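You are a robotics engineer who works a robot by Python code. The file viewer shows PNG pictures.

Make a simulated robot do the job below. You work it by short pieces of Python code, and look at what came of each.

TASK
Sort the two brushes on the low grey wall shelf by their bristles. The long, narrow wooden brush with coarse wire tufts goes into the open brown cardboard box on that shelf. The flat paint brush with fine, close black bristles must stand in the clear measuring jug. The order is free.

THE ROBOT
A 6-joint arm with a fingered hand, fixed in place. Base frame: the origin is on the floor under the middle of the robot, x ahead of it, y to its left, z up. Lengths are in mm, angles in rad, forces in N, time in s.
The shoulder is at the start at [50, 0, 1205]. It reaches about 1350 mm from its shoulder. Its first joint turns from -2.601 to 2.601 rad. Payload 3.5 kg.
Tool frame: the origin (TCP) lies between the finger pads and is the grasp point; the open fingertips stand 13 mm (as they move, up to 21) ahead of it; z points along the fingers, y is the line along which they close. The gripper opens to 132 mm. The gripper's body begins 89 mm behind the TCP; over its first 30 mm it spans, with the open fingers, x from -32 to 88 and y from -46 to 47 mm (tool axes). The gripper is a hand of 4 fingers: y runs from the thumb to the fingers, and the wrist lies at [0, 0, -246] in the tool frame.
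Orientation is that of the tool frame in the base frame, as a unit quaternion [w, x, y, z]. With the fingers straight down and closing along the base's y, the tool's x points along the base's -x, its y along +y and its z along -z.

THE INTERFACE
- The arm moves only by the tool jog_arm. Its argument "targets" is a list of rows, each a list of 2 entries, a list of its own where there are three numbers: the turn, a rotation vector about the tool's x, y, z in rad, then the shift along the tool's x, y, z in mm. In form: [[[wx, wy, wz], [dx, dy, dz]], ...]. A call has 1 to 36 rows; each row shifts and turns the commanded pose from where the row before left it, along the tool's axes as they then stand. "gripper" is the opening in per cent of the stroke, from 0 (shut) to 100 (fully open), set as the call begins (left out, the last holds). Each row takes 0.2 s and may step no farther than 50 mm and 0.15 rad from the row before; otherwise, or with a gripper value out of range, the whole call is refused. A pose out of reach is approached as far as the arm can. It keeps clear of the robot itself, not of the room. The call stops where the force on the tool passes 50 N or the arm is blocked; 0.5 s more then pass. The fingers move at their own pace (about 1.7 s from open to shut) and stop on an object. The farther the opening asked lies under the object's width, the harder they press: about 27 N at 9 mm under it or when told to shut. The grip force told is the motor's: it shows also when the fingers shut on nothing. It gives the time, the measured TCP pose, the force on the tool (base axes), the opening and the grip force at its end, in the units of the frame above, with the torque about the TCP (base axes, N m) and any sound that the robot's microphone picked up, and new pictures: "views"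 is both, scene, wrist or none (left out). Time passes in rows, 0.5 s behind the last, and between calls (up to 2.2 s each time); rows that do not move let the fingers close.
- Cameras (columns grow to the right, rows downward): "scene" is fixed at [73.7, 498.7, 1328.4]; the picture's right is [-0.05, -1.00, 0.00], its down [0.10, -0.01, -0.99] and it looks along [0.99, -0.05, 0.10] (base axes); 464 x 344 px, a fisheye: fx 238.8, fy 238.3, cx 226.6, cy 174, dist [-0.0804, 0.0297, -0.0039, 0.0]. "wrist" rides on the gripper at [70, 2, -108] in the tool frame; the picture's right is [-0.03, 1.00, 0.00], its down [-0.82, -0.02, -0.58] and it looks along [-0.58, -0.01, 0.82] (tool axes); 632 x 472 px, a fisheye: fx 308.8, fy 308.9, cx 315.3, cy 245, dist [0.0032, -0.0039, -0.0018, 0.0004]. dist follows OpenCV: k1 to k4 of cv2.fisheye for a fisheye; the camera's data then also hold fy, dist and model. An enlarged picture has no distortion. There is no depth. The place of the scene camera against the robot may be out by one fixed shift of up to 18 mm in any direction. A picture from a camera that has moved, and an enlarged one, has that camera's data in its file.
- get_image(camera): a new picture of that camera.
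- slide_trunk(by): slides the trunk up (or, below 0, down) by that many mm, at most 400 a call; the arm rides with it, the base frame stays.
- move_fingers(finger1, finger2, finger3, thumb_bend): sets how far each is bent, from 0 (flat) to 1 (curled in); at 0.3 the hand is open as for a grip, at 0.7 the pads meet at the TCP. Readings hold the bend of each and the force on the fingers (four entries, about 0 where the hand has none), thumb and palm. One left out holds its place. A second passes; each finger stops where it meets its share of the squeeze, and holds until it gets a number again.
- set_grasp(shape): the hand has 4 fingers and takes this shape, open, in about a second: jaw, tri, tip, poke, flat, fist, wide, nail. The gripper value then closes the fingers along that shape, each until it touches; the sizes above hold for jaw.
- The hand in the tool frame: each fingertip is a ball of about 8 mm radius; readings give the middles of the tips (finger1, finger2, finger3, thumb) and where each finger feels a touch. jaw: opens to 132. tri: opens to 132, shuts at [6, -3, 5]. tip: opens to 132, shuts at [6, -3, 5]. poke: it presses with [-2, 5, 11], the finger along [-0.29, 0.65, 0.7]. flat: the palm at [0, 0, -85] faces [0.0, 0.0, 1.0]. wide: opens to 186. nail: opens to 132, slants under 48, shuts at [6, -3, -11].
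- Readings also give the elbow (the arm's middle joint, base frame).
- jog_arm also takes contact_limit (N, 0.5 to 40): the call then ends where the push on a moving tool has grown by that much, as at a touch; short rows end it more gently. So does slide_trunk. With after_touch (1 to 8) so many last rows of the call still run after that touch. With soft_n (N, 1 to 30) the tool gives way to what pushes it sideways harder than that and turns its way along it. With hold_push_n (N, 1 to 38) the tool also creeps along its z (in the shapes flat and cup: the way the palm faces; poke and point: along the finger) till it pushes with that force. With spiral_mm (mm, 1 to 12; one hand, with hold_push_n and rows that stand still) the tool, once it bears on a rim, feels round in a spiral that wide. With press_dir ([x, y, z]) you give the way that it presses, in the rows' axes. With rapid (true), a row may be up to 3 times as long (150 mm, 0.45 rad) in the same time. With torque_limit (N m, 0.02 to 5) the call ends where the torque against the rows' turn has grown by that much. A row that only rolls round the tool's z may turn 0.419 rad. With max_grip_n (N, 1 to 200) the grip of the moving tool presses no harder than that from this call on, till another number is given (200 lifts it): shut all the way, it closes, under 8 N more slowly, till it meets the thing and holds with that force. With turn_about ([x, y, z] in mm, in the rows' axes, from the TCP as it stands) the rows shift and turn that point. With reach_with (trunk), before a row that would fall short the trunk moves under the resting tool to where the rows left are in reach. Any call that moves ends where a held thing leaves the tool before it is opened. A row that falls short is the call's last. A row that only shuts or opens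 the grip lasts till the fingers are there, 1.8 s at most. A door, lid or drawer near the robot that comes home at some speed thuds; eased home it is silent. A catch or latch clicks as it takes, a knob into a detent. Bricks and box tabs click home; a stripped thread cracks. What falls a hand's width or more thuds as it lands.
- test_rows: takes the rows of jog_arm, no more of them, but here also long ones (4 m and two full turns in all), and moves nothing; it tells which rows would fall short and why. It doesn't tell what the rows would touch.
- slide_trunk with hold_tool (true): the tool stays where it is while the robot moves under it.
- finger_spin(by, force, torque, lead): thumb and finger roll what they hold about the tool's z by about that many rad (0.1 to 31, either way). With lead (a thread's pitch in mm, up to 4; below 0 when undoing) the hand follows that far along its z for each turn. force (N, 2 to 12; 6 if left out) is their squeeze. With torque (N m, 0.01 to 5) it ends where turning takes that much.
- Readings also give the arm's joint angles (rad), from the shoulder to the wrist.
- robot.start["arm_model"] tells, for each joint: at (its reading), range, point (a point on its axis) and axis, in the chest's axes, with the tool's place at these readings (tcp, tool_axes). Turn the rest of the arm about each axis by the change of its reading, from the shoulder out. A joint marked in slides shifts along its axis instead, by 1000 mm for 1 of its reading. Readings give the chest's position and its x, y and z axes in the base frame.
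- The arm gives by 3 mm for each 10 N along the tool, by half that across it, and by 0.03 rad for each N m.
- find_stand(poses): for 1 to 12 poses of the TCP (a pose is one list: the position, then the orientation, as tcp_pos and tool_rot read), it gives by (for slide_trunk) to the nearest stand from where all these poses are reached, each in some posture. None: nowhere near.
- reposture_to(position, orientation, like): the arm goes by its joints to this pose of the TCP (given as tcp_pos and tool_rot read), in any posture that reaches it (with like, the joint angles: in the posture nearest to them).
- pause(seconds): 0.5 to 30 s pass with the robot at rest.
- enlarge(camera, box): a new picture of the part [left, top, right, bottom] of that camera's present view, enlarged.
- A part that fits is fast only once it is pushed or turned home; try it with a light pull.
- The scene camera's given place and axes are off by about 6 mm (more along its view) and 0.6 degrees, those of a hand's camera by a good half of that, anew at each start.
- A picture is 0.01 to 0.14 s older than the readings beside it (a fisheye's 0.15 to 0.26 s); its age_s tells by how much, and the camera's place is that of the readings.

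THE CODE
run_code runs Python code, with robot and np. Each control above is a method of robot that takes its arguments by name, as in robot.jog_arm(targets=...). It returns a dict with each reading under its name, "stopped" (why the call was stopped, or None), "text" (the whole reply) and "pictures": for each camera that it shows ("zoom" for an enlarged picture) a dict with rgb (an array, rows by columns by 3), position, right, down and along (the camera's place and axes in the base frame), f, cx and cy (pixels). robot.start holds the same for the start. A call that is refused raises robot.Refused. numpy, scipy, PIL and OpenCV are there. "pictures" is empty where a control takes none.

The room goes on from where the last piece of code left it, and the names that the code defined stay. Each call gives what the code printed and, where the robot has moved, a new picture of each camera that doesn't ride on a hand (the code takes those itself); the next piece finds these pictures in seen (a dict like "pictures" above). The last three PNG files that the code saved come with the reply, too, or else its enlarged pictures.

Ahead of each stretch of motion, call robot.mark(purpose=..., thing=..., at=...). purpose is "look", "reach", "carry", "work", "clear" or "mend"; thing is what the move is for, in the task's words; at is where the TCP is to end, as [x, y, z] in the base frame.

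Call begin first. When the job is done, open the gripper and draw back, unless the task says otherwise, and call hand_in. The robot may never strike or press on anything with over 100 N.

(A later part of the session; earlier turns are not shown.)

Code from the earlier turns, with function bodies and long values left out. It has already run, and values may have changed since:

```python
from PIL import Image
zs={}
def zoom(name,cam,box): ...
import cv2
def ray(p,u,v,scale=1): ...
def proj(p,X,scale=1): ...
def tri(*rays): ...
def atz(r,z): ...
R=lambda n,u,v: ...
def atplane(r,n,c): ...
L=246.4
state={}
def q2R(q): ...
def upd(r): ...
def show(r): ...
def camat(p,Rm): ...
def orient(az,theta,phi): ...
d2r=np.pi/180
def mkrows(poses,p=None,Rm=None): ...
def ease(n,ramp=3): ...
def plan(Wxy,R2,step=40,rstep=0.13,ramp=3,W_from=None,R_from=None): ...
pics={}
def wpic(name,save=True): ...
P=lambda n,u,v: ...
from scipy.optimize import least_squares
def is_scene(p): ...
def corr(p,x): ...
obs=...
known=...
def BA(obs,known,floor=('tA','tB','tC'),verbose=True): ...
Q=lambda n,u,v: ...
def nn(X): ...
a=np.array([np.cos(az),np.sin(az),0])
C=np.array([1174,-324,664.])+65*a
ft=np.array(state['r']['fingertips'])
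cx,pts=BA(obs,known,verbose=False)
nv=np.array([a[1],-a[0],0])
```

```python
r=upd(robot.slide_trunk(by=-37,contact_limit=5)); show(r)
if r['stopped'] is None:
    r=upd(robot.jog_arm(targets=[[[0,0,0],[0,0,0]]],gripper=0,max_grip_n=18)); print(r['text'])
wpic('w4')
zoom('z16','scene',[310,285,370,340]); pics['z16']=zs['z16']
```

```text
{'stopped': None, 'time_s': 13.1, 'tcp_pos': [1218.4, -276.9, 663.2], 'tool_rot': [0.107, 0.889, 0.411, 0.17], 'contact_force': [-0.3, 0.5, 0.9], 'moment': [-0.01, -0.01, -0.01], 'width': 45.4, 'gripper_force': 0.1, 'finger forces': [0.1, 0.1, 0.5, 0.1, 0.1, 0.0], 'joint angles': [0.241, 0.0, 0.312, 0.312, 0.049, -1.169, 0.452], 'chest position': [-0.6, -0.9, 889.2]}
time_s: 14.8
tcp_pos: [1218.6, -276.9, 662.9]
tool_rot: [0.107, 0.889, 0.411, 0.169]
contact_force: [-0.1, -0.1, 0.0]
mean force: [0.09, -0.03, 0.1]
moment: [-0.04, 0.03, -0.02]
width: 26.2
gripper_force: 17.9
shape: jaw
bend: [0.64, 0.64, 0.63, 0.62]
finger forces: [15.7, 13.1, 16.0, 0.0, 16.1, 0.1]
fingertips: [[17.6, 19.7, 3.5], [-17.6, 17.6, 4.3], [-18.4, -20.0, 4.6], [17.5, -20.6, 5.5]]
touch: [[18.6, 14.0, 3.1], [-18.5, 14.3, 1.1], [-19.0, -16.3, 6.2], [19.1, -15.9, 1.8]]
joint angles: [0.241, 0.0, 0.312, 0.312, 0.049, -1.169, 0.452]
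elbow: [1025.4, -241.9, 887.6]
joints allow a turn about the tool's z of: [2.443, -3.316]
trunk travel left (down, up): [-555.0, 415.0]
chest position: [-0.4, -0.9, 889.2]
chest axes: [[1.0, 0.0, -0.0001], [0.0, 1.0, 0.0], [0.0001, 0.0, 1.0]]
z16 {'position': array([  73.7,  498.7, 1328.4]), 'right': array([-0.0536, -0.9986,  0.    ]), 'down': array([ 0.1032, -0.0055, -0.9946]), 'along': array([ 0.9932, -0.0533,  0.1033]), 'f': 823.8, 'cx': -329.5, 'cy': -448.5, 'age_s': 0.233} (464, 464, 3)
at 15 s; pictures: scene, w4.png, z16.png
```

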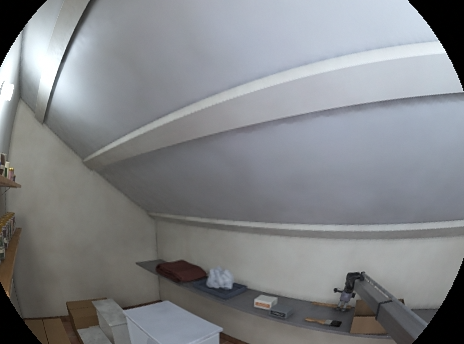

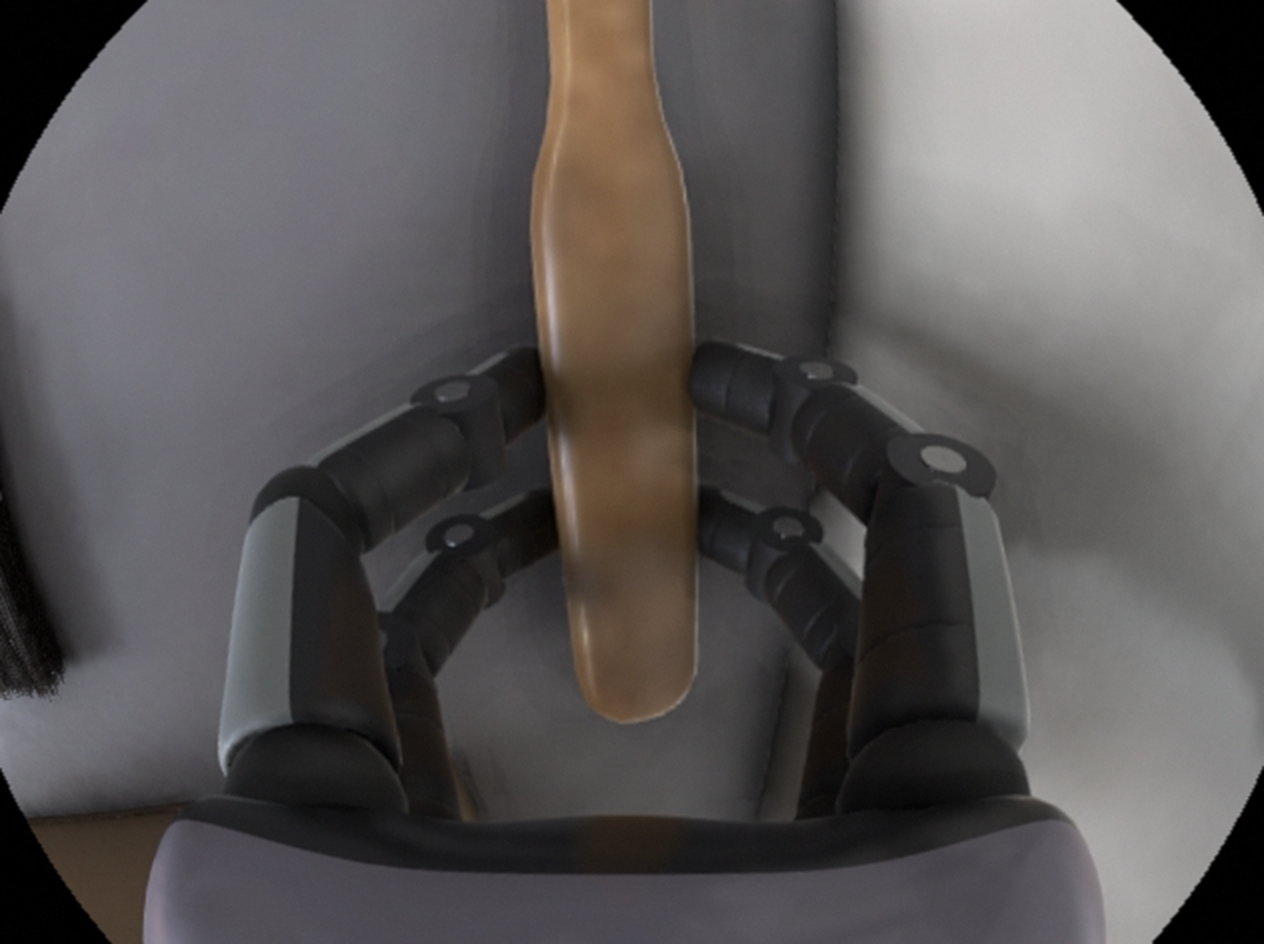

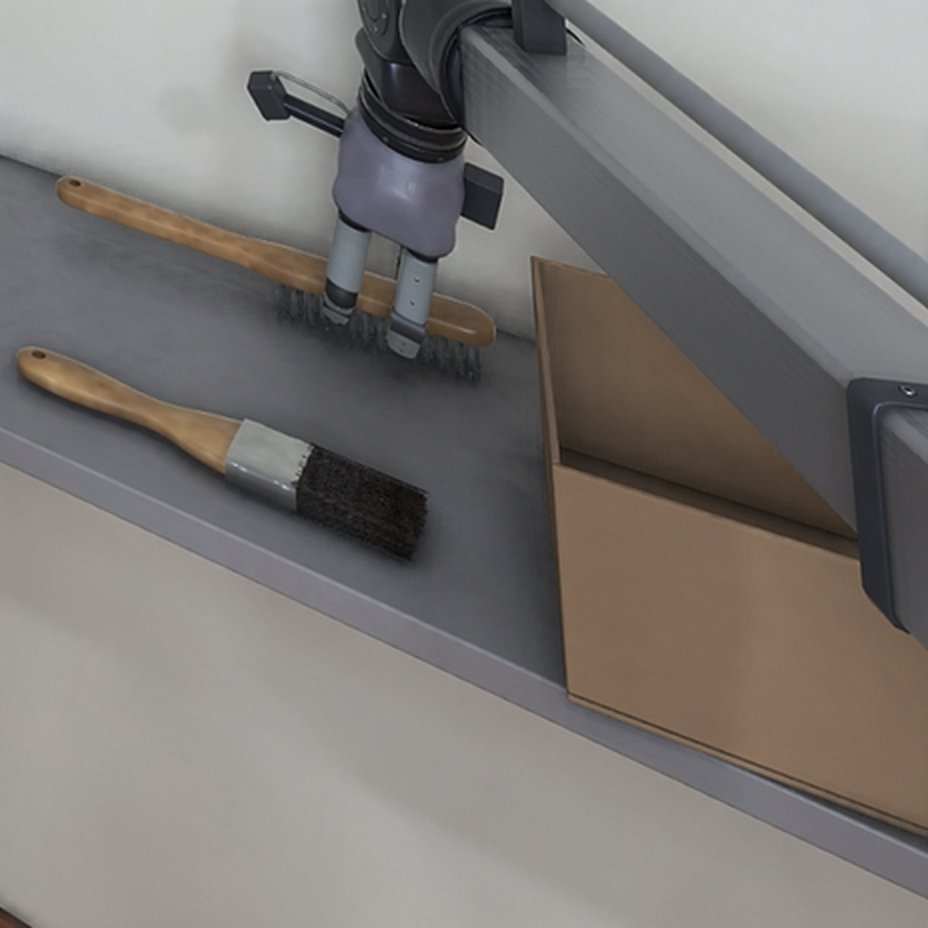

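```python
cx,pts=BA(obs,known,verbose=False)
FL,NL,FR,NR=[pts[k][:2] for k in ('rimFL','rimNL','rimFR','botNR')]
bc=(FL+NL+FR+NR)/4; b=(FL-FR+NL-NR); blen=np.linalg.norm(b)/2; b/=np.linalg.norm(b); m=np.array([b[1],-b[0]]); bw=((FL-NL+FR-NR)@m)/2
print(bc,np.degrees(np.arctan2(b[1],b[0])),blen,bw)
pG,RG=state['p'].copy(),state['R'].copy()
# wire brush outline, in the tool frame
bp=[]
for s,hw,z_ in [(-67,5,666),(-62,13,666),(-55,16,666),(50,16,666),(195,11,668),(205,4,668),(-55,12,633),(60,12,633)]:
    for sg in (-1,1): X=C+s*a+sg*hw*nv; X[2]=z_; bp.append(RG.T@(X-pG))
bp=np.array(bp)
hp=[[xx,yy,zz] for xx in (-35,35) for yy in (-48,48) for zz in (-85,-100,-115,-138)]
hp+=[[xx,yy,zz] for xx in (-30,30) for yy,zz in [(-76,-45),(76,-45),(-55,-12),(55,-12),(-38,8),(38,8),(-62,-70),(62,-70)]]
hp+=[[-60,yy,zz] for yy in (-15,15) for zz in (-110,-150)]+[[90,yy,-95] for yy in (-15,15)]
hp=np.array(hp,float)
def clear(P_,zmax=752):
    d=P_[:,:2]-bc; c=np.minimum(blen/2-4-np.abs(d@b),bw/2-4-np.abs(d@m)); return c[P_[:,2]<zmax].min()
best=[]
for azd in range(22,84,3):
  for th in (16,13):
    Rm=orient(azd*d2r,th*d2r,12*d2r)
    B=bp@Rm.T; zt=637-B[:,2].min(); H=hp@Rm.T
    bb=max((min(clear(B+[*(bc+s*b+t*m),zt]),clear(H+[*(bc+s*b+t*m),zt])),s,t) for s in range(-80,-45,2) for t in range(-30,60,3))
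    best.append((round(bb[0],1),azd,th,bb[1],bb[2],round(zt,1)))
print(sorted(best)[::-1][:8])
print('room corner',atz(Q('w0',58,186),0))
```

```text
[ 938.03366749 -364.27249312] 52.681826938164775 296.216492488057 213.31810963411786
[(np.float64(14.9), 31, 16, -64, 6, np.float64(668.5)), (np.float64(14.8), 31, 13, -64, 6, np.float64(668.9)), (np.float64(13.6), 34, 16, -66, 6, np.float64(668.5)), (np.float64(13.5), 34, 13, -66, 15, np.float64(668.9)), (np.float64(11.6), 82, 13, -50, 15, np.float64(668.9)), (np.float64(11.5), 82, 16, -48, 15, np.float64(668.5)), (np.float64(11.5), 28, 13, -60, 0, np.float64(668.9)), (np.float64(11.3), 37, 16, -66, 27, np.float64(668.5))]
room corner [  546.3 -1046.2     0. ]
at 15 s; pictures: none, as the robot has not moved
```

```python
Rb=orient(32*d2r,15*d2r,12.5*d2r)
Pb=np.array([*(bc-64*b+7*m),668.0]); Wb=Pb-L*Rb[:,2]; print(Pb,Wb)
robot.mark(purpose='carry',thing='wire brush',at=Pb.round().tolist())
r=upd(robot.slide_trunk(by=150)); show(r)
if r['stopped'] is None and r['width']>20:
    rows,poses=plan(Wb,Rb,step=32)
    tr=robot.test_rows(targets=rows); print(len(rows),tr['text'])
    if 'every row is in reach' in tr['text']:
        r=upd(robot.jog_arm(targets=rows)); show(r); print(r['fingertips'],r.get('touch'))
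wpic('w5')
zoom('z17','scene',[330,270,410,344]); pics['z17']=zs['z17']
```

```text
[ 904.80123274 -419.41417682  668.        ] [ 826.58073419 -394.87454431  900.36247555]
{'stopped': None, 'time_s': 17.1, 'tcp_pos': [1218.5, -276.0, 812.1], 'tool_rot': [0.107, 0.889, 0.411, 0.169], 'contact_force': [-0.2, -0.1, -1.2], 'moment': [-0.02, 0.03, 0.0], 'width': 26.2, 'gripper_force': 18.2, 'finger forces': [15.7, 12.9, 16.0, 0.0, 16.1, 0.0], 'joint angles': [0.241, 0.0, 0.312, 0.312, 0.049, -1.171, 0.452], 'chest position': [0.2, 0.8, 1038.5]}
14 every row is in reach
fingertips at the last pose, as now bent (base frame): [[930.0, -426.0, 812.0], [901.0, -446.0, 805.0], [882.0, -415.0, 794.0], [910.0, -394.0, 801.0]]
{'stopped': None, 'time_s': 20.3, 'tcp_pos': [905.1, -420.4, 807.5], 'tool_rot': [0.094, 0.942, 0.289, 0.14], 'contact_force': [0.0, -0.1, -0.7], 'moment': [-0.01, 0.05, 0.0], 'width': 26.4, 'gripper_force': 18.1, 'finger forces': [15.6, 13.1, 15.8, 0.1, 16.5, 0.0], 'joint angles': [0.473, 0.0, 0.197, 0.197, 0.063, -1.236, 0.494], 'chest position': [0.1, 0.7, 1038.8]}
[[17.6, 19.7, 3.5], [-17.6, 17.6, 4.3], [-18.4, -20.0, 4.6], [17.5, -20.6, 5.5]] [[19.3, 15.4, 3.9], [-17.9, 14.6, 0.6], [-19.3, -14.9, 5.8], [19.2, -16.5, 2.1]]
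z17 {'position': array([  73.7,  498.7, 1328.4]), 'right': array([-0.0536, -0.9986,  0.    ]), 'down': array([ 0.1032, -0.0055, -0.9946]), 'along': array([ 0.9932, -0.0533,  0.1033]), 'f': 466.6, 'cx': -237.4, 'cy': -204.4, 'age_s': 0.23} (464, 464, 3)
at 20 s; pictures: scene, w5.png, z17.png
```

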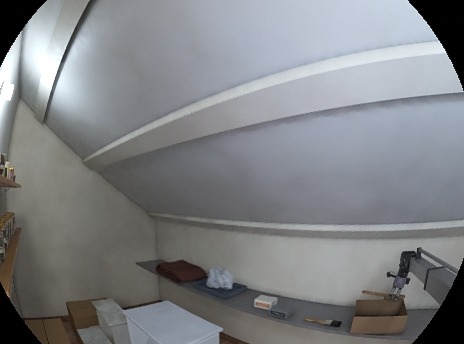

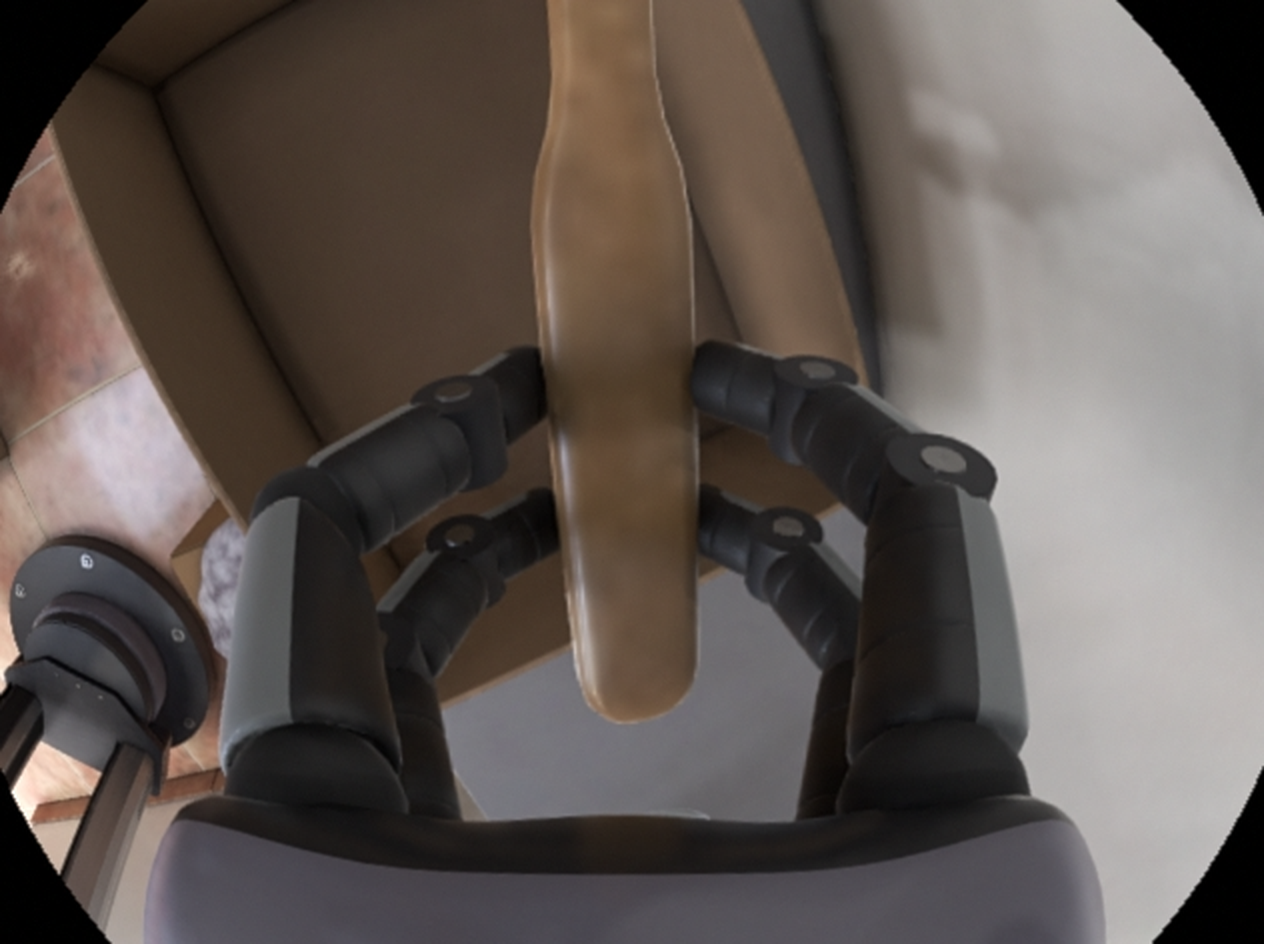

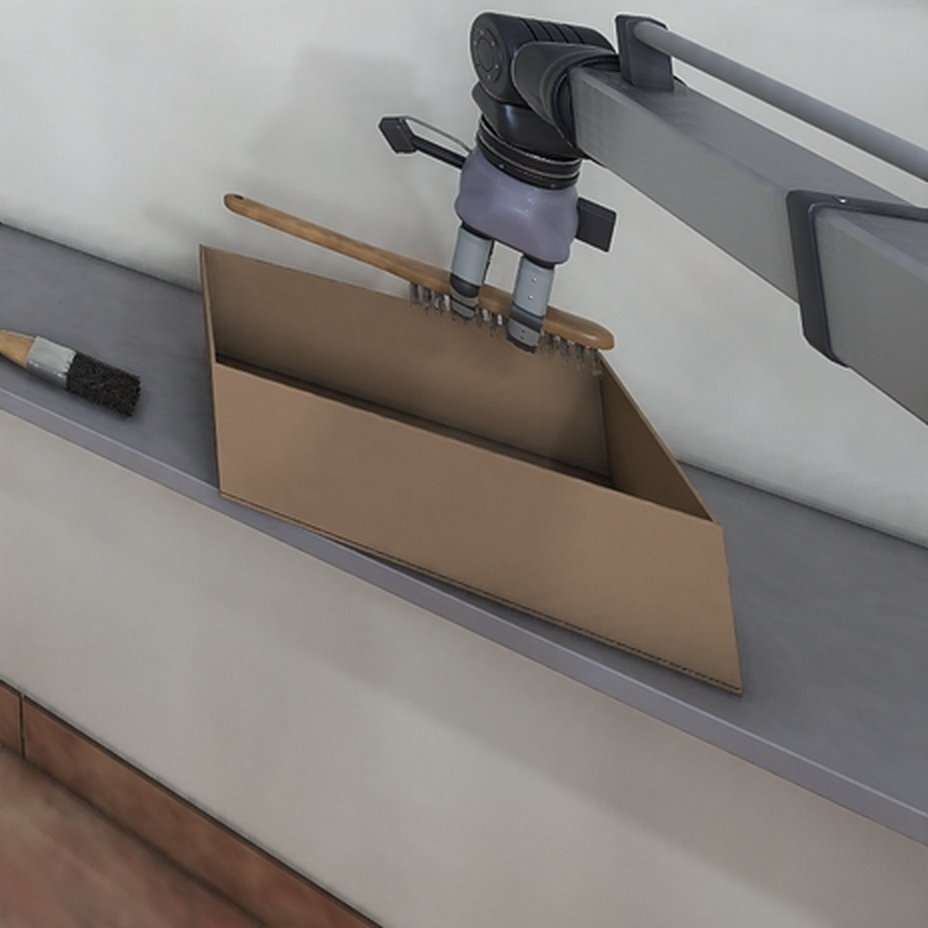

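```python
def overlay(n,lines,pts_=(),out=None):
    p=pics[n]; c=corr(p,cx); im=np.array(Image.fromarray(p['rgb']).resize((p['rgb'].shape[1]*2,p['rgb'].shape[0]*2),Image.LANCZOS))
    for ln in lines:
        ln=np.array(ln,float); q=np.concatenate([np.linspace(ln[i],ln[i+1],12) for i in range(len(ln)-1)])
        uv=np.array([proj(c,X,2) for X in q]); cv2.polylines(im,[uv.round().astype(np.int32)],False,(0,255,0),1)
    for X in pts_: cv2.circle(im,tuple(int(v) for v in proj(c,X,2).round()),3,(255,0,0),-1)
    Image.fromarray(im).save(out or n+'_o.png')
def rect(hl,hw,z): return [[*(bc+s*hl*b+t*hw*m),z] for s,t in [(1,1),(1,-1),(-1,-1),(-1,1),(1,1)]]
Bw=bp@state['R'].T+state['p']
ls=[rect(blen/2,bw/2,745),rect(blen/2-4,bw/2-4,637)]
overlay('w5',ls,Bw); overlay('z17',ls,Bw)
print('ends along',[(round((X[:2]-bc)@b),round((X[:2]-bc)@m),round(X[2])) for X in Bw])
zoom('z18','scene',[430,300,464,334]); pics['z18']=zs['z18']
```

```text
ends along [(-125, -21, 812), (-129, -11, 811), (-118, -27, 812), (-127, -2, 810), (-110, -27, 812), (-121, 3, 810), (-12, 9, 811), (-23, 39, 809), (123, 64, 812), (115, 85, 810), (130, 74, 811), (127, 82, 811), (-111, -26, 779), (-119, -3, 777), (-3, 14, 778), (-11, 37, 776)]
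z18 {'position': array([  73.7,  498.7, 1328.4]), 'right': array([-0.0536, -0.9986,  0.    ]), 'down': array([ 0.1032, -0.0055, -0.9946]), 'along': array([ 0.9932, -0.0533,  0.1033]), 'f': 389.2, 'cx': -370.8, 'cy': -370.8, 'age_s': 0.23} (464, 464, 3)
at 20 s; pictures: w5_o.png, z17_o.png, z18.png
```

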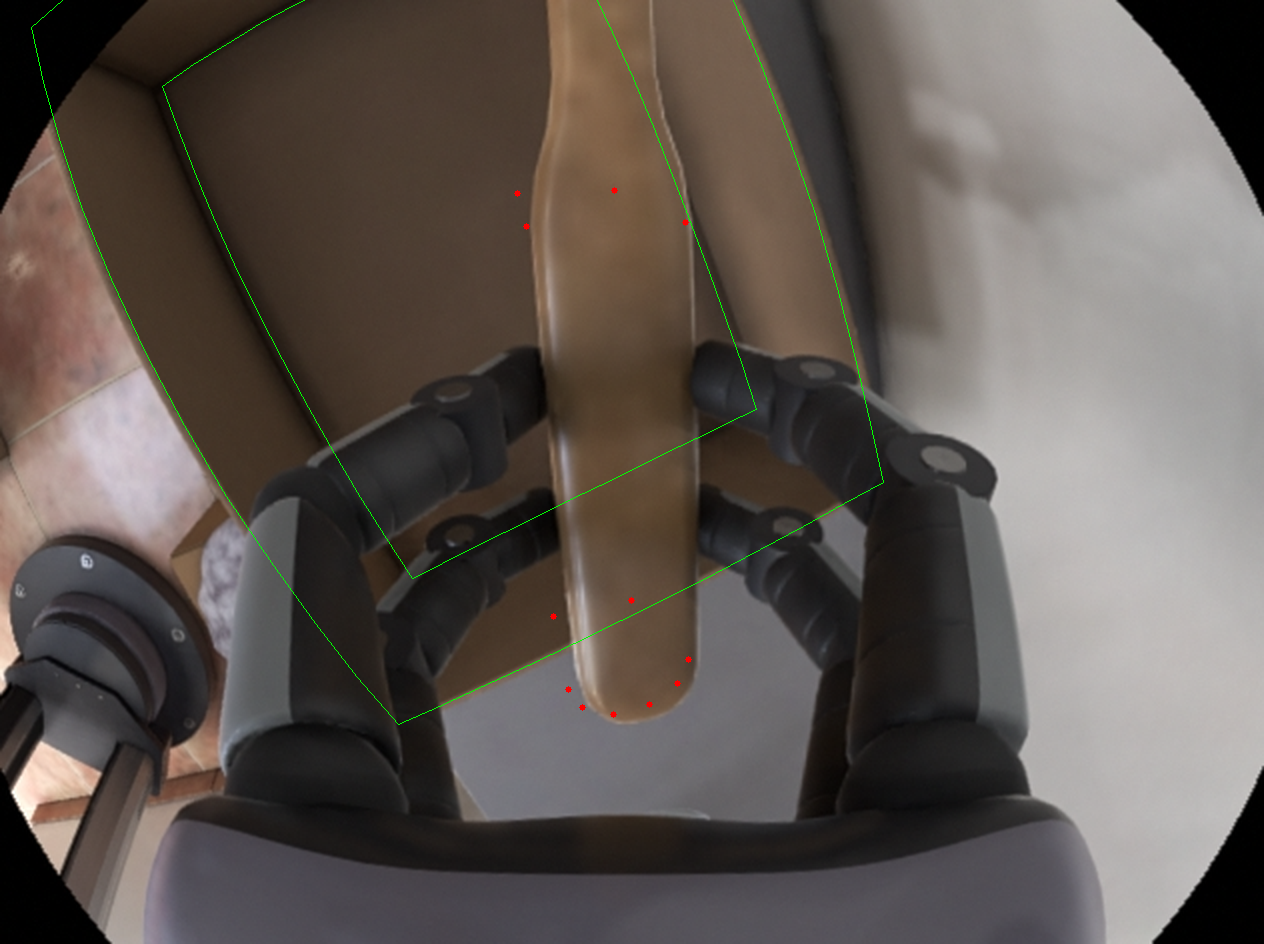

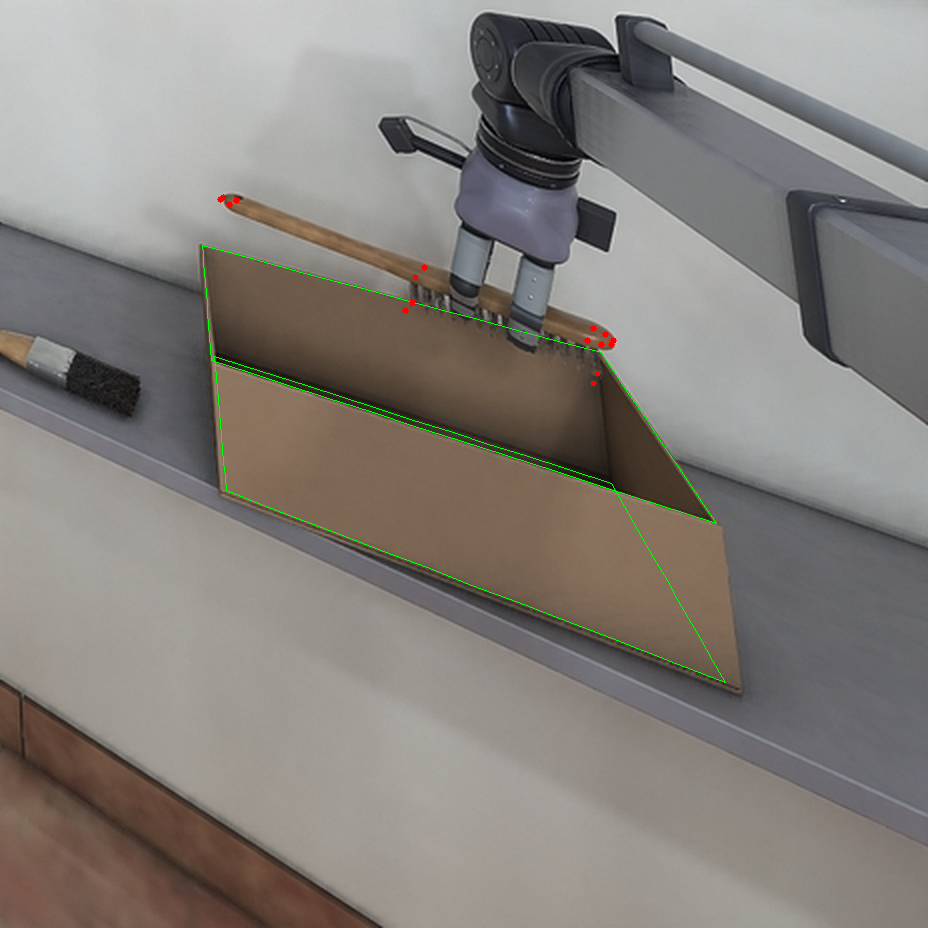

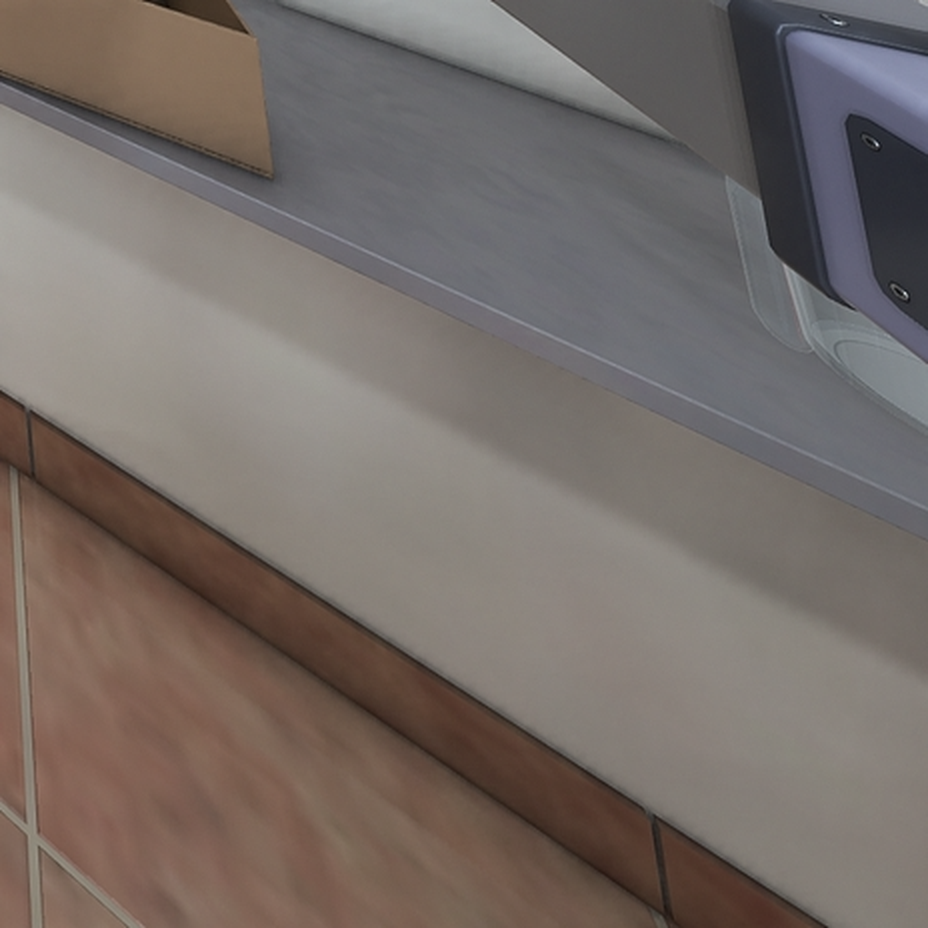

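```python
r=upd(robot.slide_trunk(by=-124)); show(r)
if r['stopped'] is None and np.linalg.norm(r['contact_force'])<3:
    r=upd(robot.slide_trunk(by=-22,contact_limit=2.5)); show(r)
wpic('w6')
```

```text
{'stopped': None, 'time_s': 22.3, 'tcp_pos': [905.5, -421.4, 683.3], 'tool_rot': [0.094, 0.942, 0.289, 0.14], 'contact_force': [-0.1, -0.1, 0.0], 'moment': [0.0, 0.02, -0.02], 'width': 26.2, 'gripper_force': 18.0, 'finger forces': [15.5, 13.0, 16.0, 0.0, 16.4, 0.0], 'joint angles': [0.473, 0.0, 0.197, 0.197, 0.061, -1.237, 0.494], 'chest position': [0.0, -0.5, 916.2]}
{'stopped': 'the force on the tool changed by as much as was asked; the commanded pose is now the measured one', 'time_s': 24.3, 'tcp_pos': [907.4, -421.3, 664.2], 'tool_rot': [0.094, 0.942, 0.289, 0.141], 'contact_force': [-0.4, 0.4, -0.3], 'moment': [0.04, -0.03, 0.03], 'width': 25.5, 'gripper_force': 17.4, 'finger forces': [16.2, 12.3, 16.3, 0.0, 16.6, 0.1], 'joint angles': [0.473, 0.0, 0.197, 0.197, 0.065, -1.236, 0.494], 'chest position': [0.7, 0.4, 896.9]}
at 24 s; pictures: scene, w6.png
```

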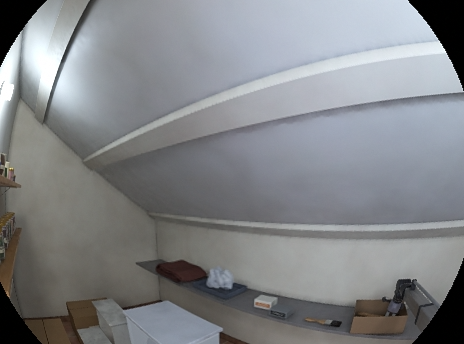

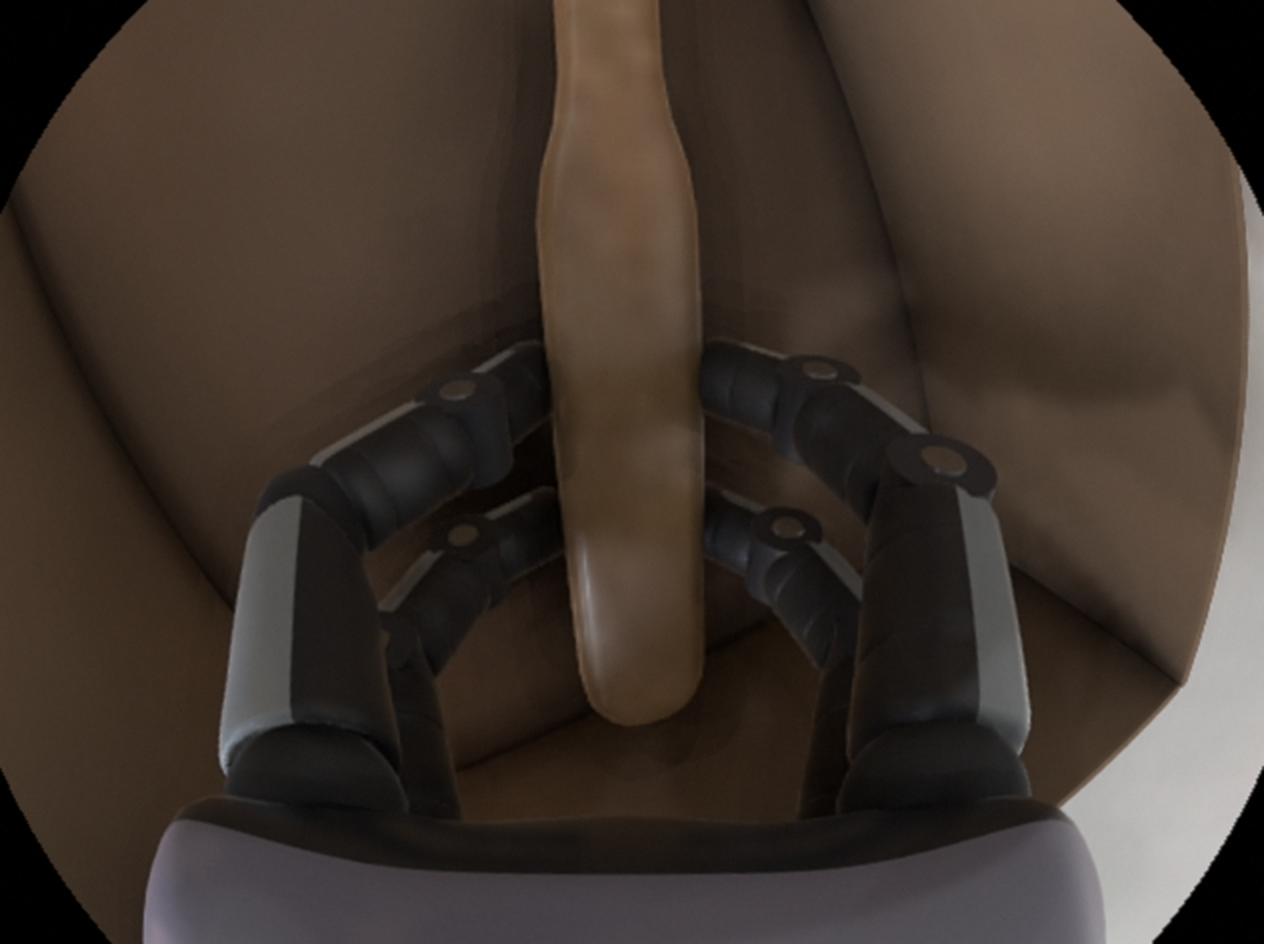

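```python
im=Image.fromarray(pics['z6']['rgb']).crop((344,30,464,230)).resize((720,1200),Image.BICUBIC)
A=np.array(im).astype(float); A=np.clip((A-95)*2.6,0,255).astype(np.uint8); Image.fromarray(A).save('jugc.png')
im=Image.fromarray(pics['z3']['rgb']).crop((374,135,464,290)).resize((720,1240),Image.BICUBIC)
A=np.array(im).astype(float); A=np.clip((A-95)*2.6,0,255).astype(np.uint8); Image.fromarray(A).save('jugc2.png')
print([atz(Q('z6',*q),635).tolist() for q in [(812,335),(845,378),(927,432),(830,320),(927,347)]])
print(atz(Q('w5',670,812),633),atz(Q('w5',670,812),660),atz(Q('w5',670,812),760))
```

```text
[[642.9, -665.4, 635.0], [620.9, -640.2, 635.0], [594.2, -638.1, 635.0], [649.9, -696.3, 635.0], [632.3, -733.7, 635.0]]
[ 639.  -670.7  633. ] [ 665.3 -643.5  660. ] [ 762.9 -542.6  760. ]
at 24 s; pictures: jugc.png, jugc2.png
```

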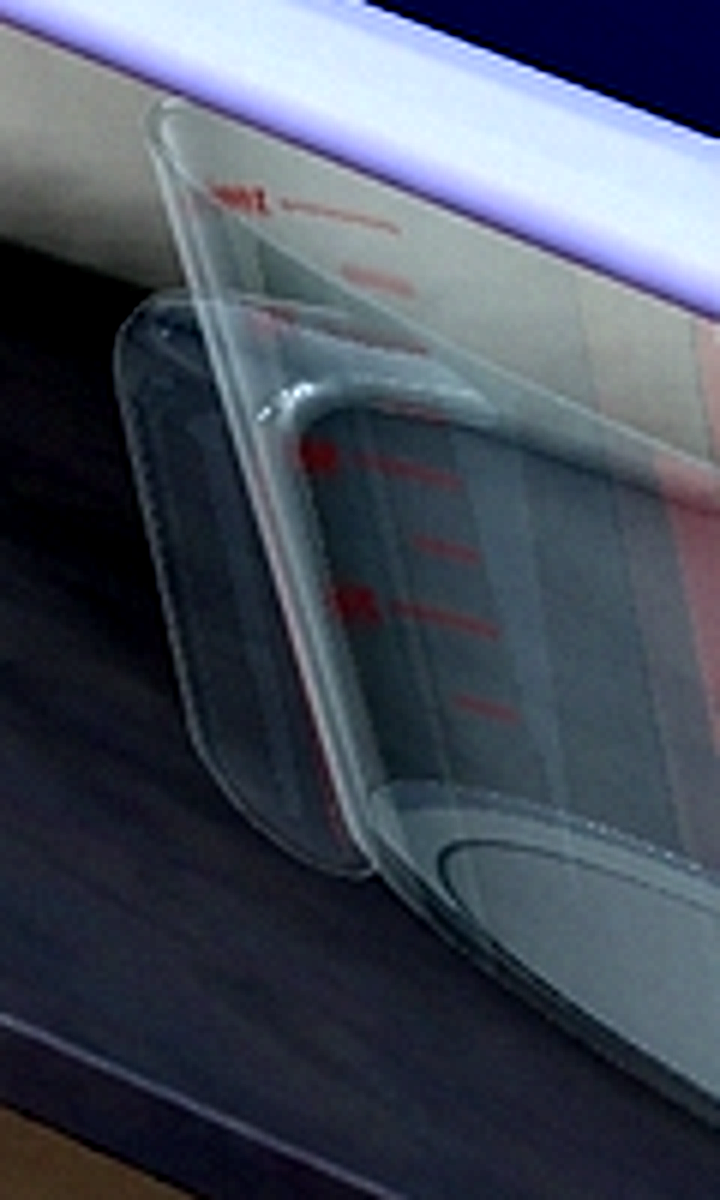

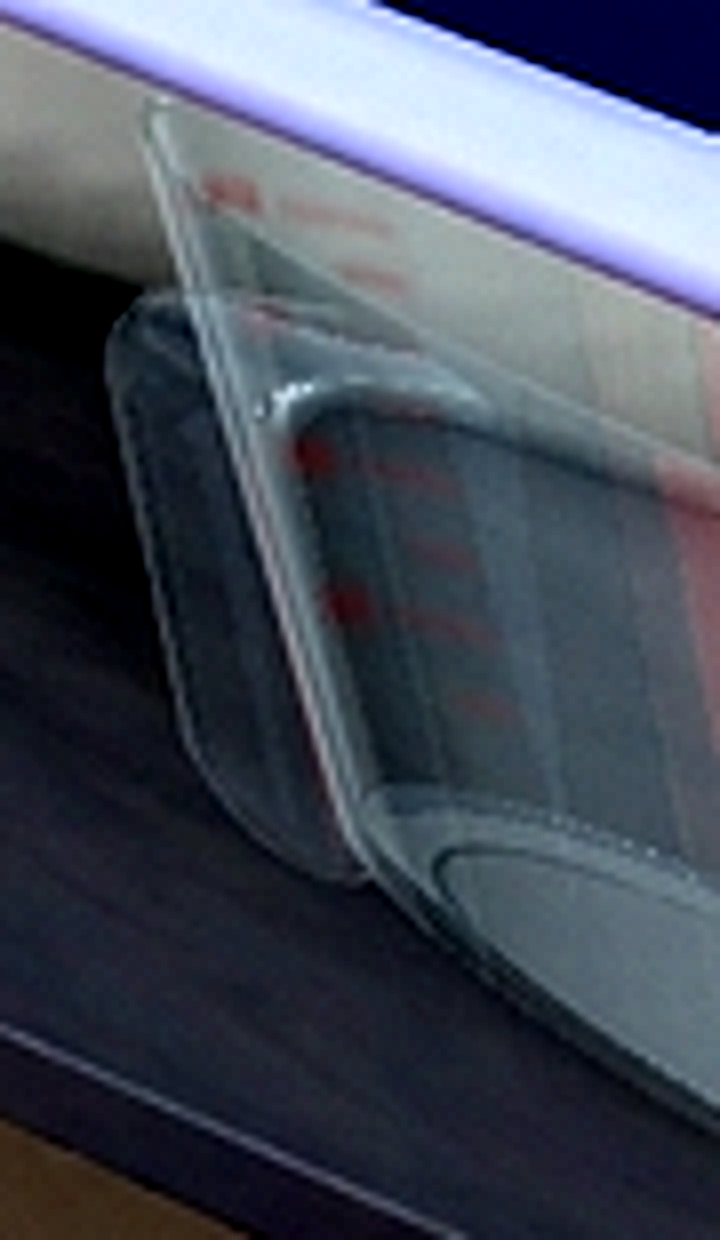

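```python
def J(u,v): return Q('z6',688+u/3,60+v/3)
bot=[(385,890),(430,935),(500,990),(600,1060),(715,1130)]
inn=[(368,800),(400,785),(480,787),(560,806),(640,835),(715,868)]
rim=[(150,125),(165,100),(160,155),(215,208),(300,265),(420,335),(560,410),(715,478)]
def f(x):
    o=[]
    for q in bot: o.append(np.linalg.norm(atz(J(*q),633)[:2]-x[:2])-x[2])
    for q in inn: o.append(np.linalg.norm(atz(J(*q),639)[:2]-x[:2])-(x[2]-2))
    for q in rim:
        oo,d=J(*q); X=oo+d*(x[4]-oo[2])/d[2]; o.append(np.linalg.norm(X[:2]-x[:2])-x[3])
    return np.array(o)
s=least_squares(f,[595,-690,55,65,780]); print(s.x.round(1),s.fun.round(1)); jug=s.x
print('n,u',nn(jug),(jug[0]+jug[1])/np.sqrt(2))
print('handle',[atz(J(*q),z_).tolist() for q,z_ in [((130,340),765),((480,400),765),((200,760),670)]])
```

```text
[ 599.  -684.9   50.5   60.2  777.3] [ 1.   1.2  0.5 -0.1 -1.4 -0.3 -1.3 -0.5  0.6  0.6 -0.3 -0.5  0.5 -0.1
  0.1 -0.6 -0.6  1.1  0. ]
n,u 907.9 -60.78303561364725
handle [[620.2, -579.6, 765.0], [604.1, -634.7, 765.0], [627.5, -592.4, 670.0]]
at 24 s; pictures: none, as the robot has not moved
```

```python
p5=np.array([905.1,-420.4,807.5]); R5=q2R([0.094,0.942,0.289,0.14])
def toolray(n,u,v,p,Rm):
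    o,d=Q(n,u,v); return Rm.T@(o-p),Rm.T@d
for n,p_,R_,qs in [('z16',pG,RG,[(503,177),(495,230),(463,222),(470,163),(450,255),(458,243)]),('z17',p5,R5,[(616,212),(609,251),(578,241),(584,197)])]:
    for q in qs:
        o,d=toolray(n,*q,p_,R_)
        print(n,q,[(o+d*(yy-o[1])/d[1]).round().tolist() for yy in (-15,15)])
print(pts['phole'])
H0=pts['phole'].copy()
for n,qs in [('z10',[(1025,158),(960,162),(1060,215),(885,240),(1045,305),(830,320),(990,405),(775,440),(900,510),(715,545),(812,605),(230,1112),(460,1228),(498,712),(711,871)])]:
    for q in qs: print(q,atz(Q(n,*q),642))
for q in [(118,53),(84,110),(143,100),(83,150),(139,150),(88,225),(129,215),(69,328),(161,310),(102,516),(190,500)]: print('w2',q,atz(Q('w2',*q),642))
```

```text
z16 (503, 177) [[-50.0, -15.0, -154.0], [-53.0, 15.0, -127.0]]
z16 (495, 230) [[-52.0, -15.0, -112.0], [-55.0, 15.0, -84.0]]
z16 (463, 222) [[-36.0, -15.0, -107.0], [-38.0, 15.0, -78.0]]
z16 (470, 163) [[-33.0, -15.0, -154.0], [-35.0, 15.0, -126.0]]
z16 (450, 255) [[-33.0, -15.0, -77.0], [-35.0, 15.0, -48.0]]
z16 (458, 243) [[-36.0, -15.0, -89.0], [-38.0, 15.0, -60.0]]
z17 (616, 212) [[-52.0, -15.0, -149.0], [-52.0, 15.0, -128.0]]
z17 (609, 251) [[-53.0, -15.0, -112.0], [-53.0, 15.0, -90.0]]
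z17 (578, 241) [[-36.0, -15.0, -108.0], [-36.0, 15.0, -86.0]]
z17 (584, 197) [[-35.0, -15.0, -150.0], [-35.0, 15.0, -130.0]]
[1194.03716852  -31.38189266  649.90152363]
(1025, 158) [1201.5  -19.   642. ]
(960, 162) [1189.2  -18.8  642. ]
(1060, 215) [1208.3  -27.6  642. ]
(885, 240) [1174.8  -28.8  642. ]
(1045, 305) [1205.5  -40.9  642. ]
(830, 320) [1163.8  -39.7  642. ]
(990, 405) [1194.3  -55.8  642. ]
(775, 440) [1151.9  -57.   642. ]
(900, 510) [1175.4  -71.3  642. ]
(715, 545) [1138.7  -72.7  642. ]
(812, 605) [1156.5  -85.5  642. ]
(230, 1112) [1026.3 -162.6  642. ]
(460, 1228) [1063.9 -201.7  642. ]
(498, 712) [1093.9  -95.5  642. ]
(711, 871) [1130.3 -133.1  642. ]
w2 (118, 53) [1204.5  -20.9  642. ]
w2 (84, 110) [1174.3  -26.7  642. ]
w2 (143, 100) [1196.2  -53.8  642. ]
w2 (83, 150) [1160.4  -42.   642. ]
w2 (139, 150) [1178.1  -70.8  642. ]
w2 (88, 225) [1136.2  -71.3  642. ]
w2 (129, 215) [1153.   -88.4  642. ]
w2 (69, 328) [1091.9  -92.9  642. ]
w2 (161, 310) [1130.  -132.2  642. ]
w2 (102, 516) [1023.  -159.1  642. ]
w2 (190, 500) [1064.  -196.9  642. ]
at 24 s; pictures: none, as the robot has not moved
```

```python
robot.mark(purpose='clear',thing='wire brush',at=[907,-421,799])
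r=upd(robot.jog_arm(targets=[[[0,0,0],[0,0,0]]],gripper=36)); show(r)
if r['width']>42:
    r=upd(robot.slide_trunk(by=135)); show(r)
wpic('w7')
```

```text
{'stopped': None, 'time_s': 25.5, 'tcp_pos': [907.4, -421.3, 664.2], 'tool_rot': [0.094, 0.942, 0.289, 0.141], 'contact_force': [0.3, -0.3, 0.2], 'moment': [0.0, 0.03, 0.05], 'width': 48.0, 'gripper_force': 0.2, 'finger forces': [0.1, 0.0, 0.1, 0.0, 0.1, 0.1], 'joint angles': [0.473, 0.0, 0.197, 0.197, 0.063, -1.236, 0.494], 'chest position': [0.7, 0.4, 896.9]}
{'stopped': None, 'time_s': 27.6, 'tcp_pos': [906.0, -420.6, 801.1], 'tool_rot': [0.094, 0.942, 0.289, 0.14], 'contact_force': [-0.3, 0.9, 0.5], 'moment': [0.0, -0.02, 0.0], 'width': 48.5, 'gripper_force': 0.0, 'finger forces': [0.0, 0.1, 0.0, 0.1, 0.0, 0.0], 'joint angles': [0.473, 0.0, 0.197, 0.197, 0.063, -1.237, 0.494], 'chest position': [-0.4, 0.1, 1032.2]}
at 28 s; pictures: scene, w7.png
```

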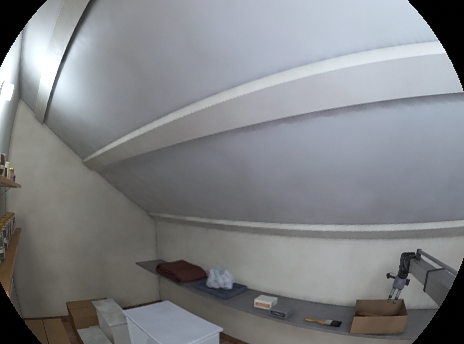

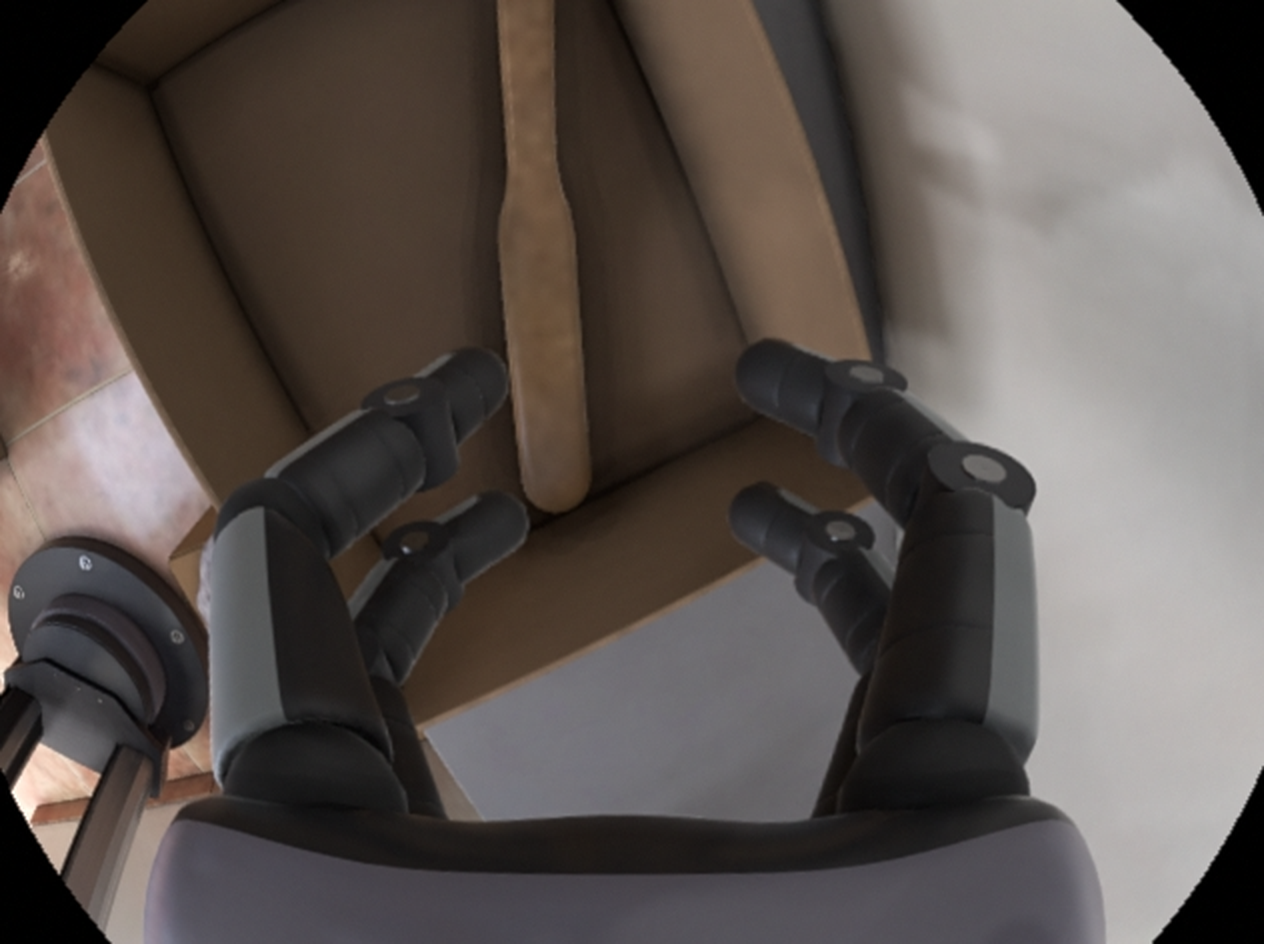

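```python
az2=45*d2r; a2=np.array([np.cos(az2),np.sin(az2),0]); n2=np.array([a2[1],-a2[0],0])
tip=np.array([1204,-22,641.5]); C2=tip-41*a2
Rp=orient(az2,3.3*d2r,2.8*d2r)
G2=C2-7.5*Rp[:,2]; W2=G2-L*Rp[:,2]; print(C2,G2,W2,np.hypot(W2[0]-50,W2[1]))
rows,poses=plan(W2,Rp,step=42)
tr=robot.test_rows(targets=rows); print(len(rows),tr['text'], min(p[2] for p,_ in poses))
if 'every row is in reach' in tr['text']:
    robot.mark(purpose='reach',thing='paint brush',at=G2.round().tolist())
    r=upd(robot.jog_arm(targets=rows)); show(r); print(r['fingertips'])
    wpic('w8')
```

```text
[1175.00862197  -50.99137803  641.5       ] [1174.44464205  -50.94552816  648.9786245 ] [1155.91602181  -49.43920724  894.67636814] 1107.0205429479433
14 every row is in reach
fingertips at the last pose, as now bent (base frame): [[1210.0, -61.0, 785.0], [1186.0, -87.0, 783.0], [1141.0, -42.0, 779.0], [1167.0, -16.0, 781.0]] 787.7794740921227
{'stopped': None, 'time_s': 30.9, 'tcp_pos': [1176.6, -53.3, 787.2], 'tool_rot': [0.018, 0.924, 0.381, 0.032], 'contact_force': [0.3, 0.0, 0.9], 'moment': [-0.01, -0.02, 0.05], 'width': 48.5, 'gripper_force': 0.1, 'finger forces': [0.0, 0.0, 0.0, 0.0, 0.0, 0.0], 'joint angles': [0.045, 0.0, 0.314, 0.314, -0.003, -1.499, 0.74], 'chest position': [-0.4, 0.1, 1031.8]}
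[[18.4, 31.3, 4.7], [-17.5, 31.6, 4.8], [-18.3, -32.2, 4.4], [18.7, -31.4, 4.9]]
at 31 s; pictures: scene, w8.png
```

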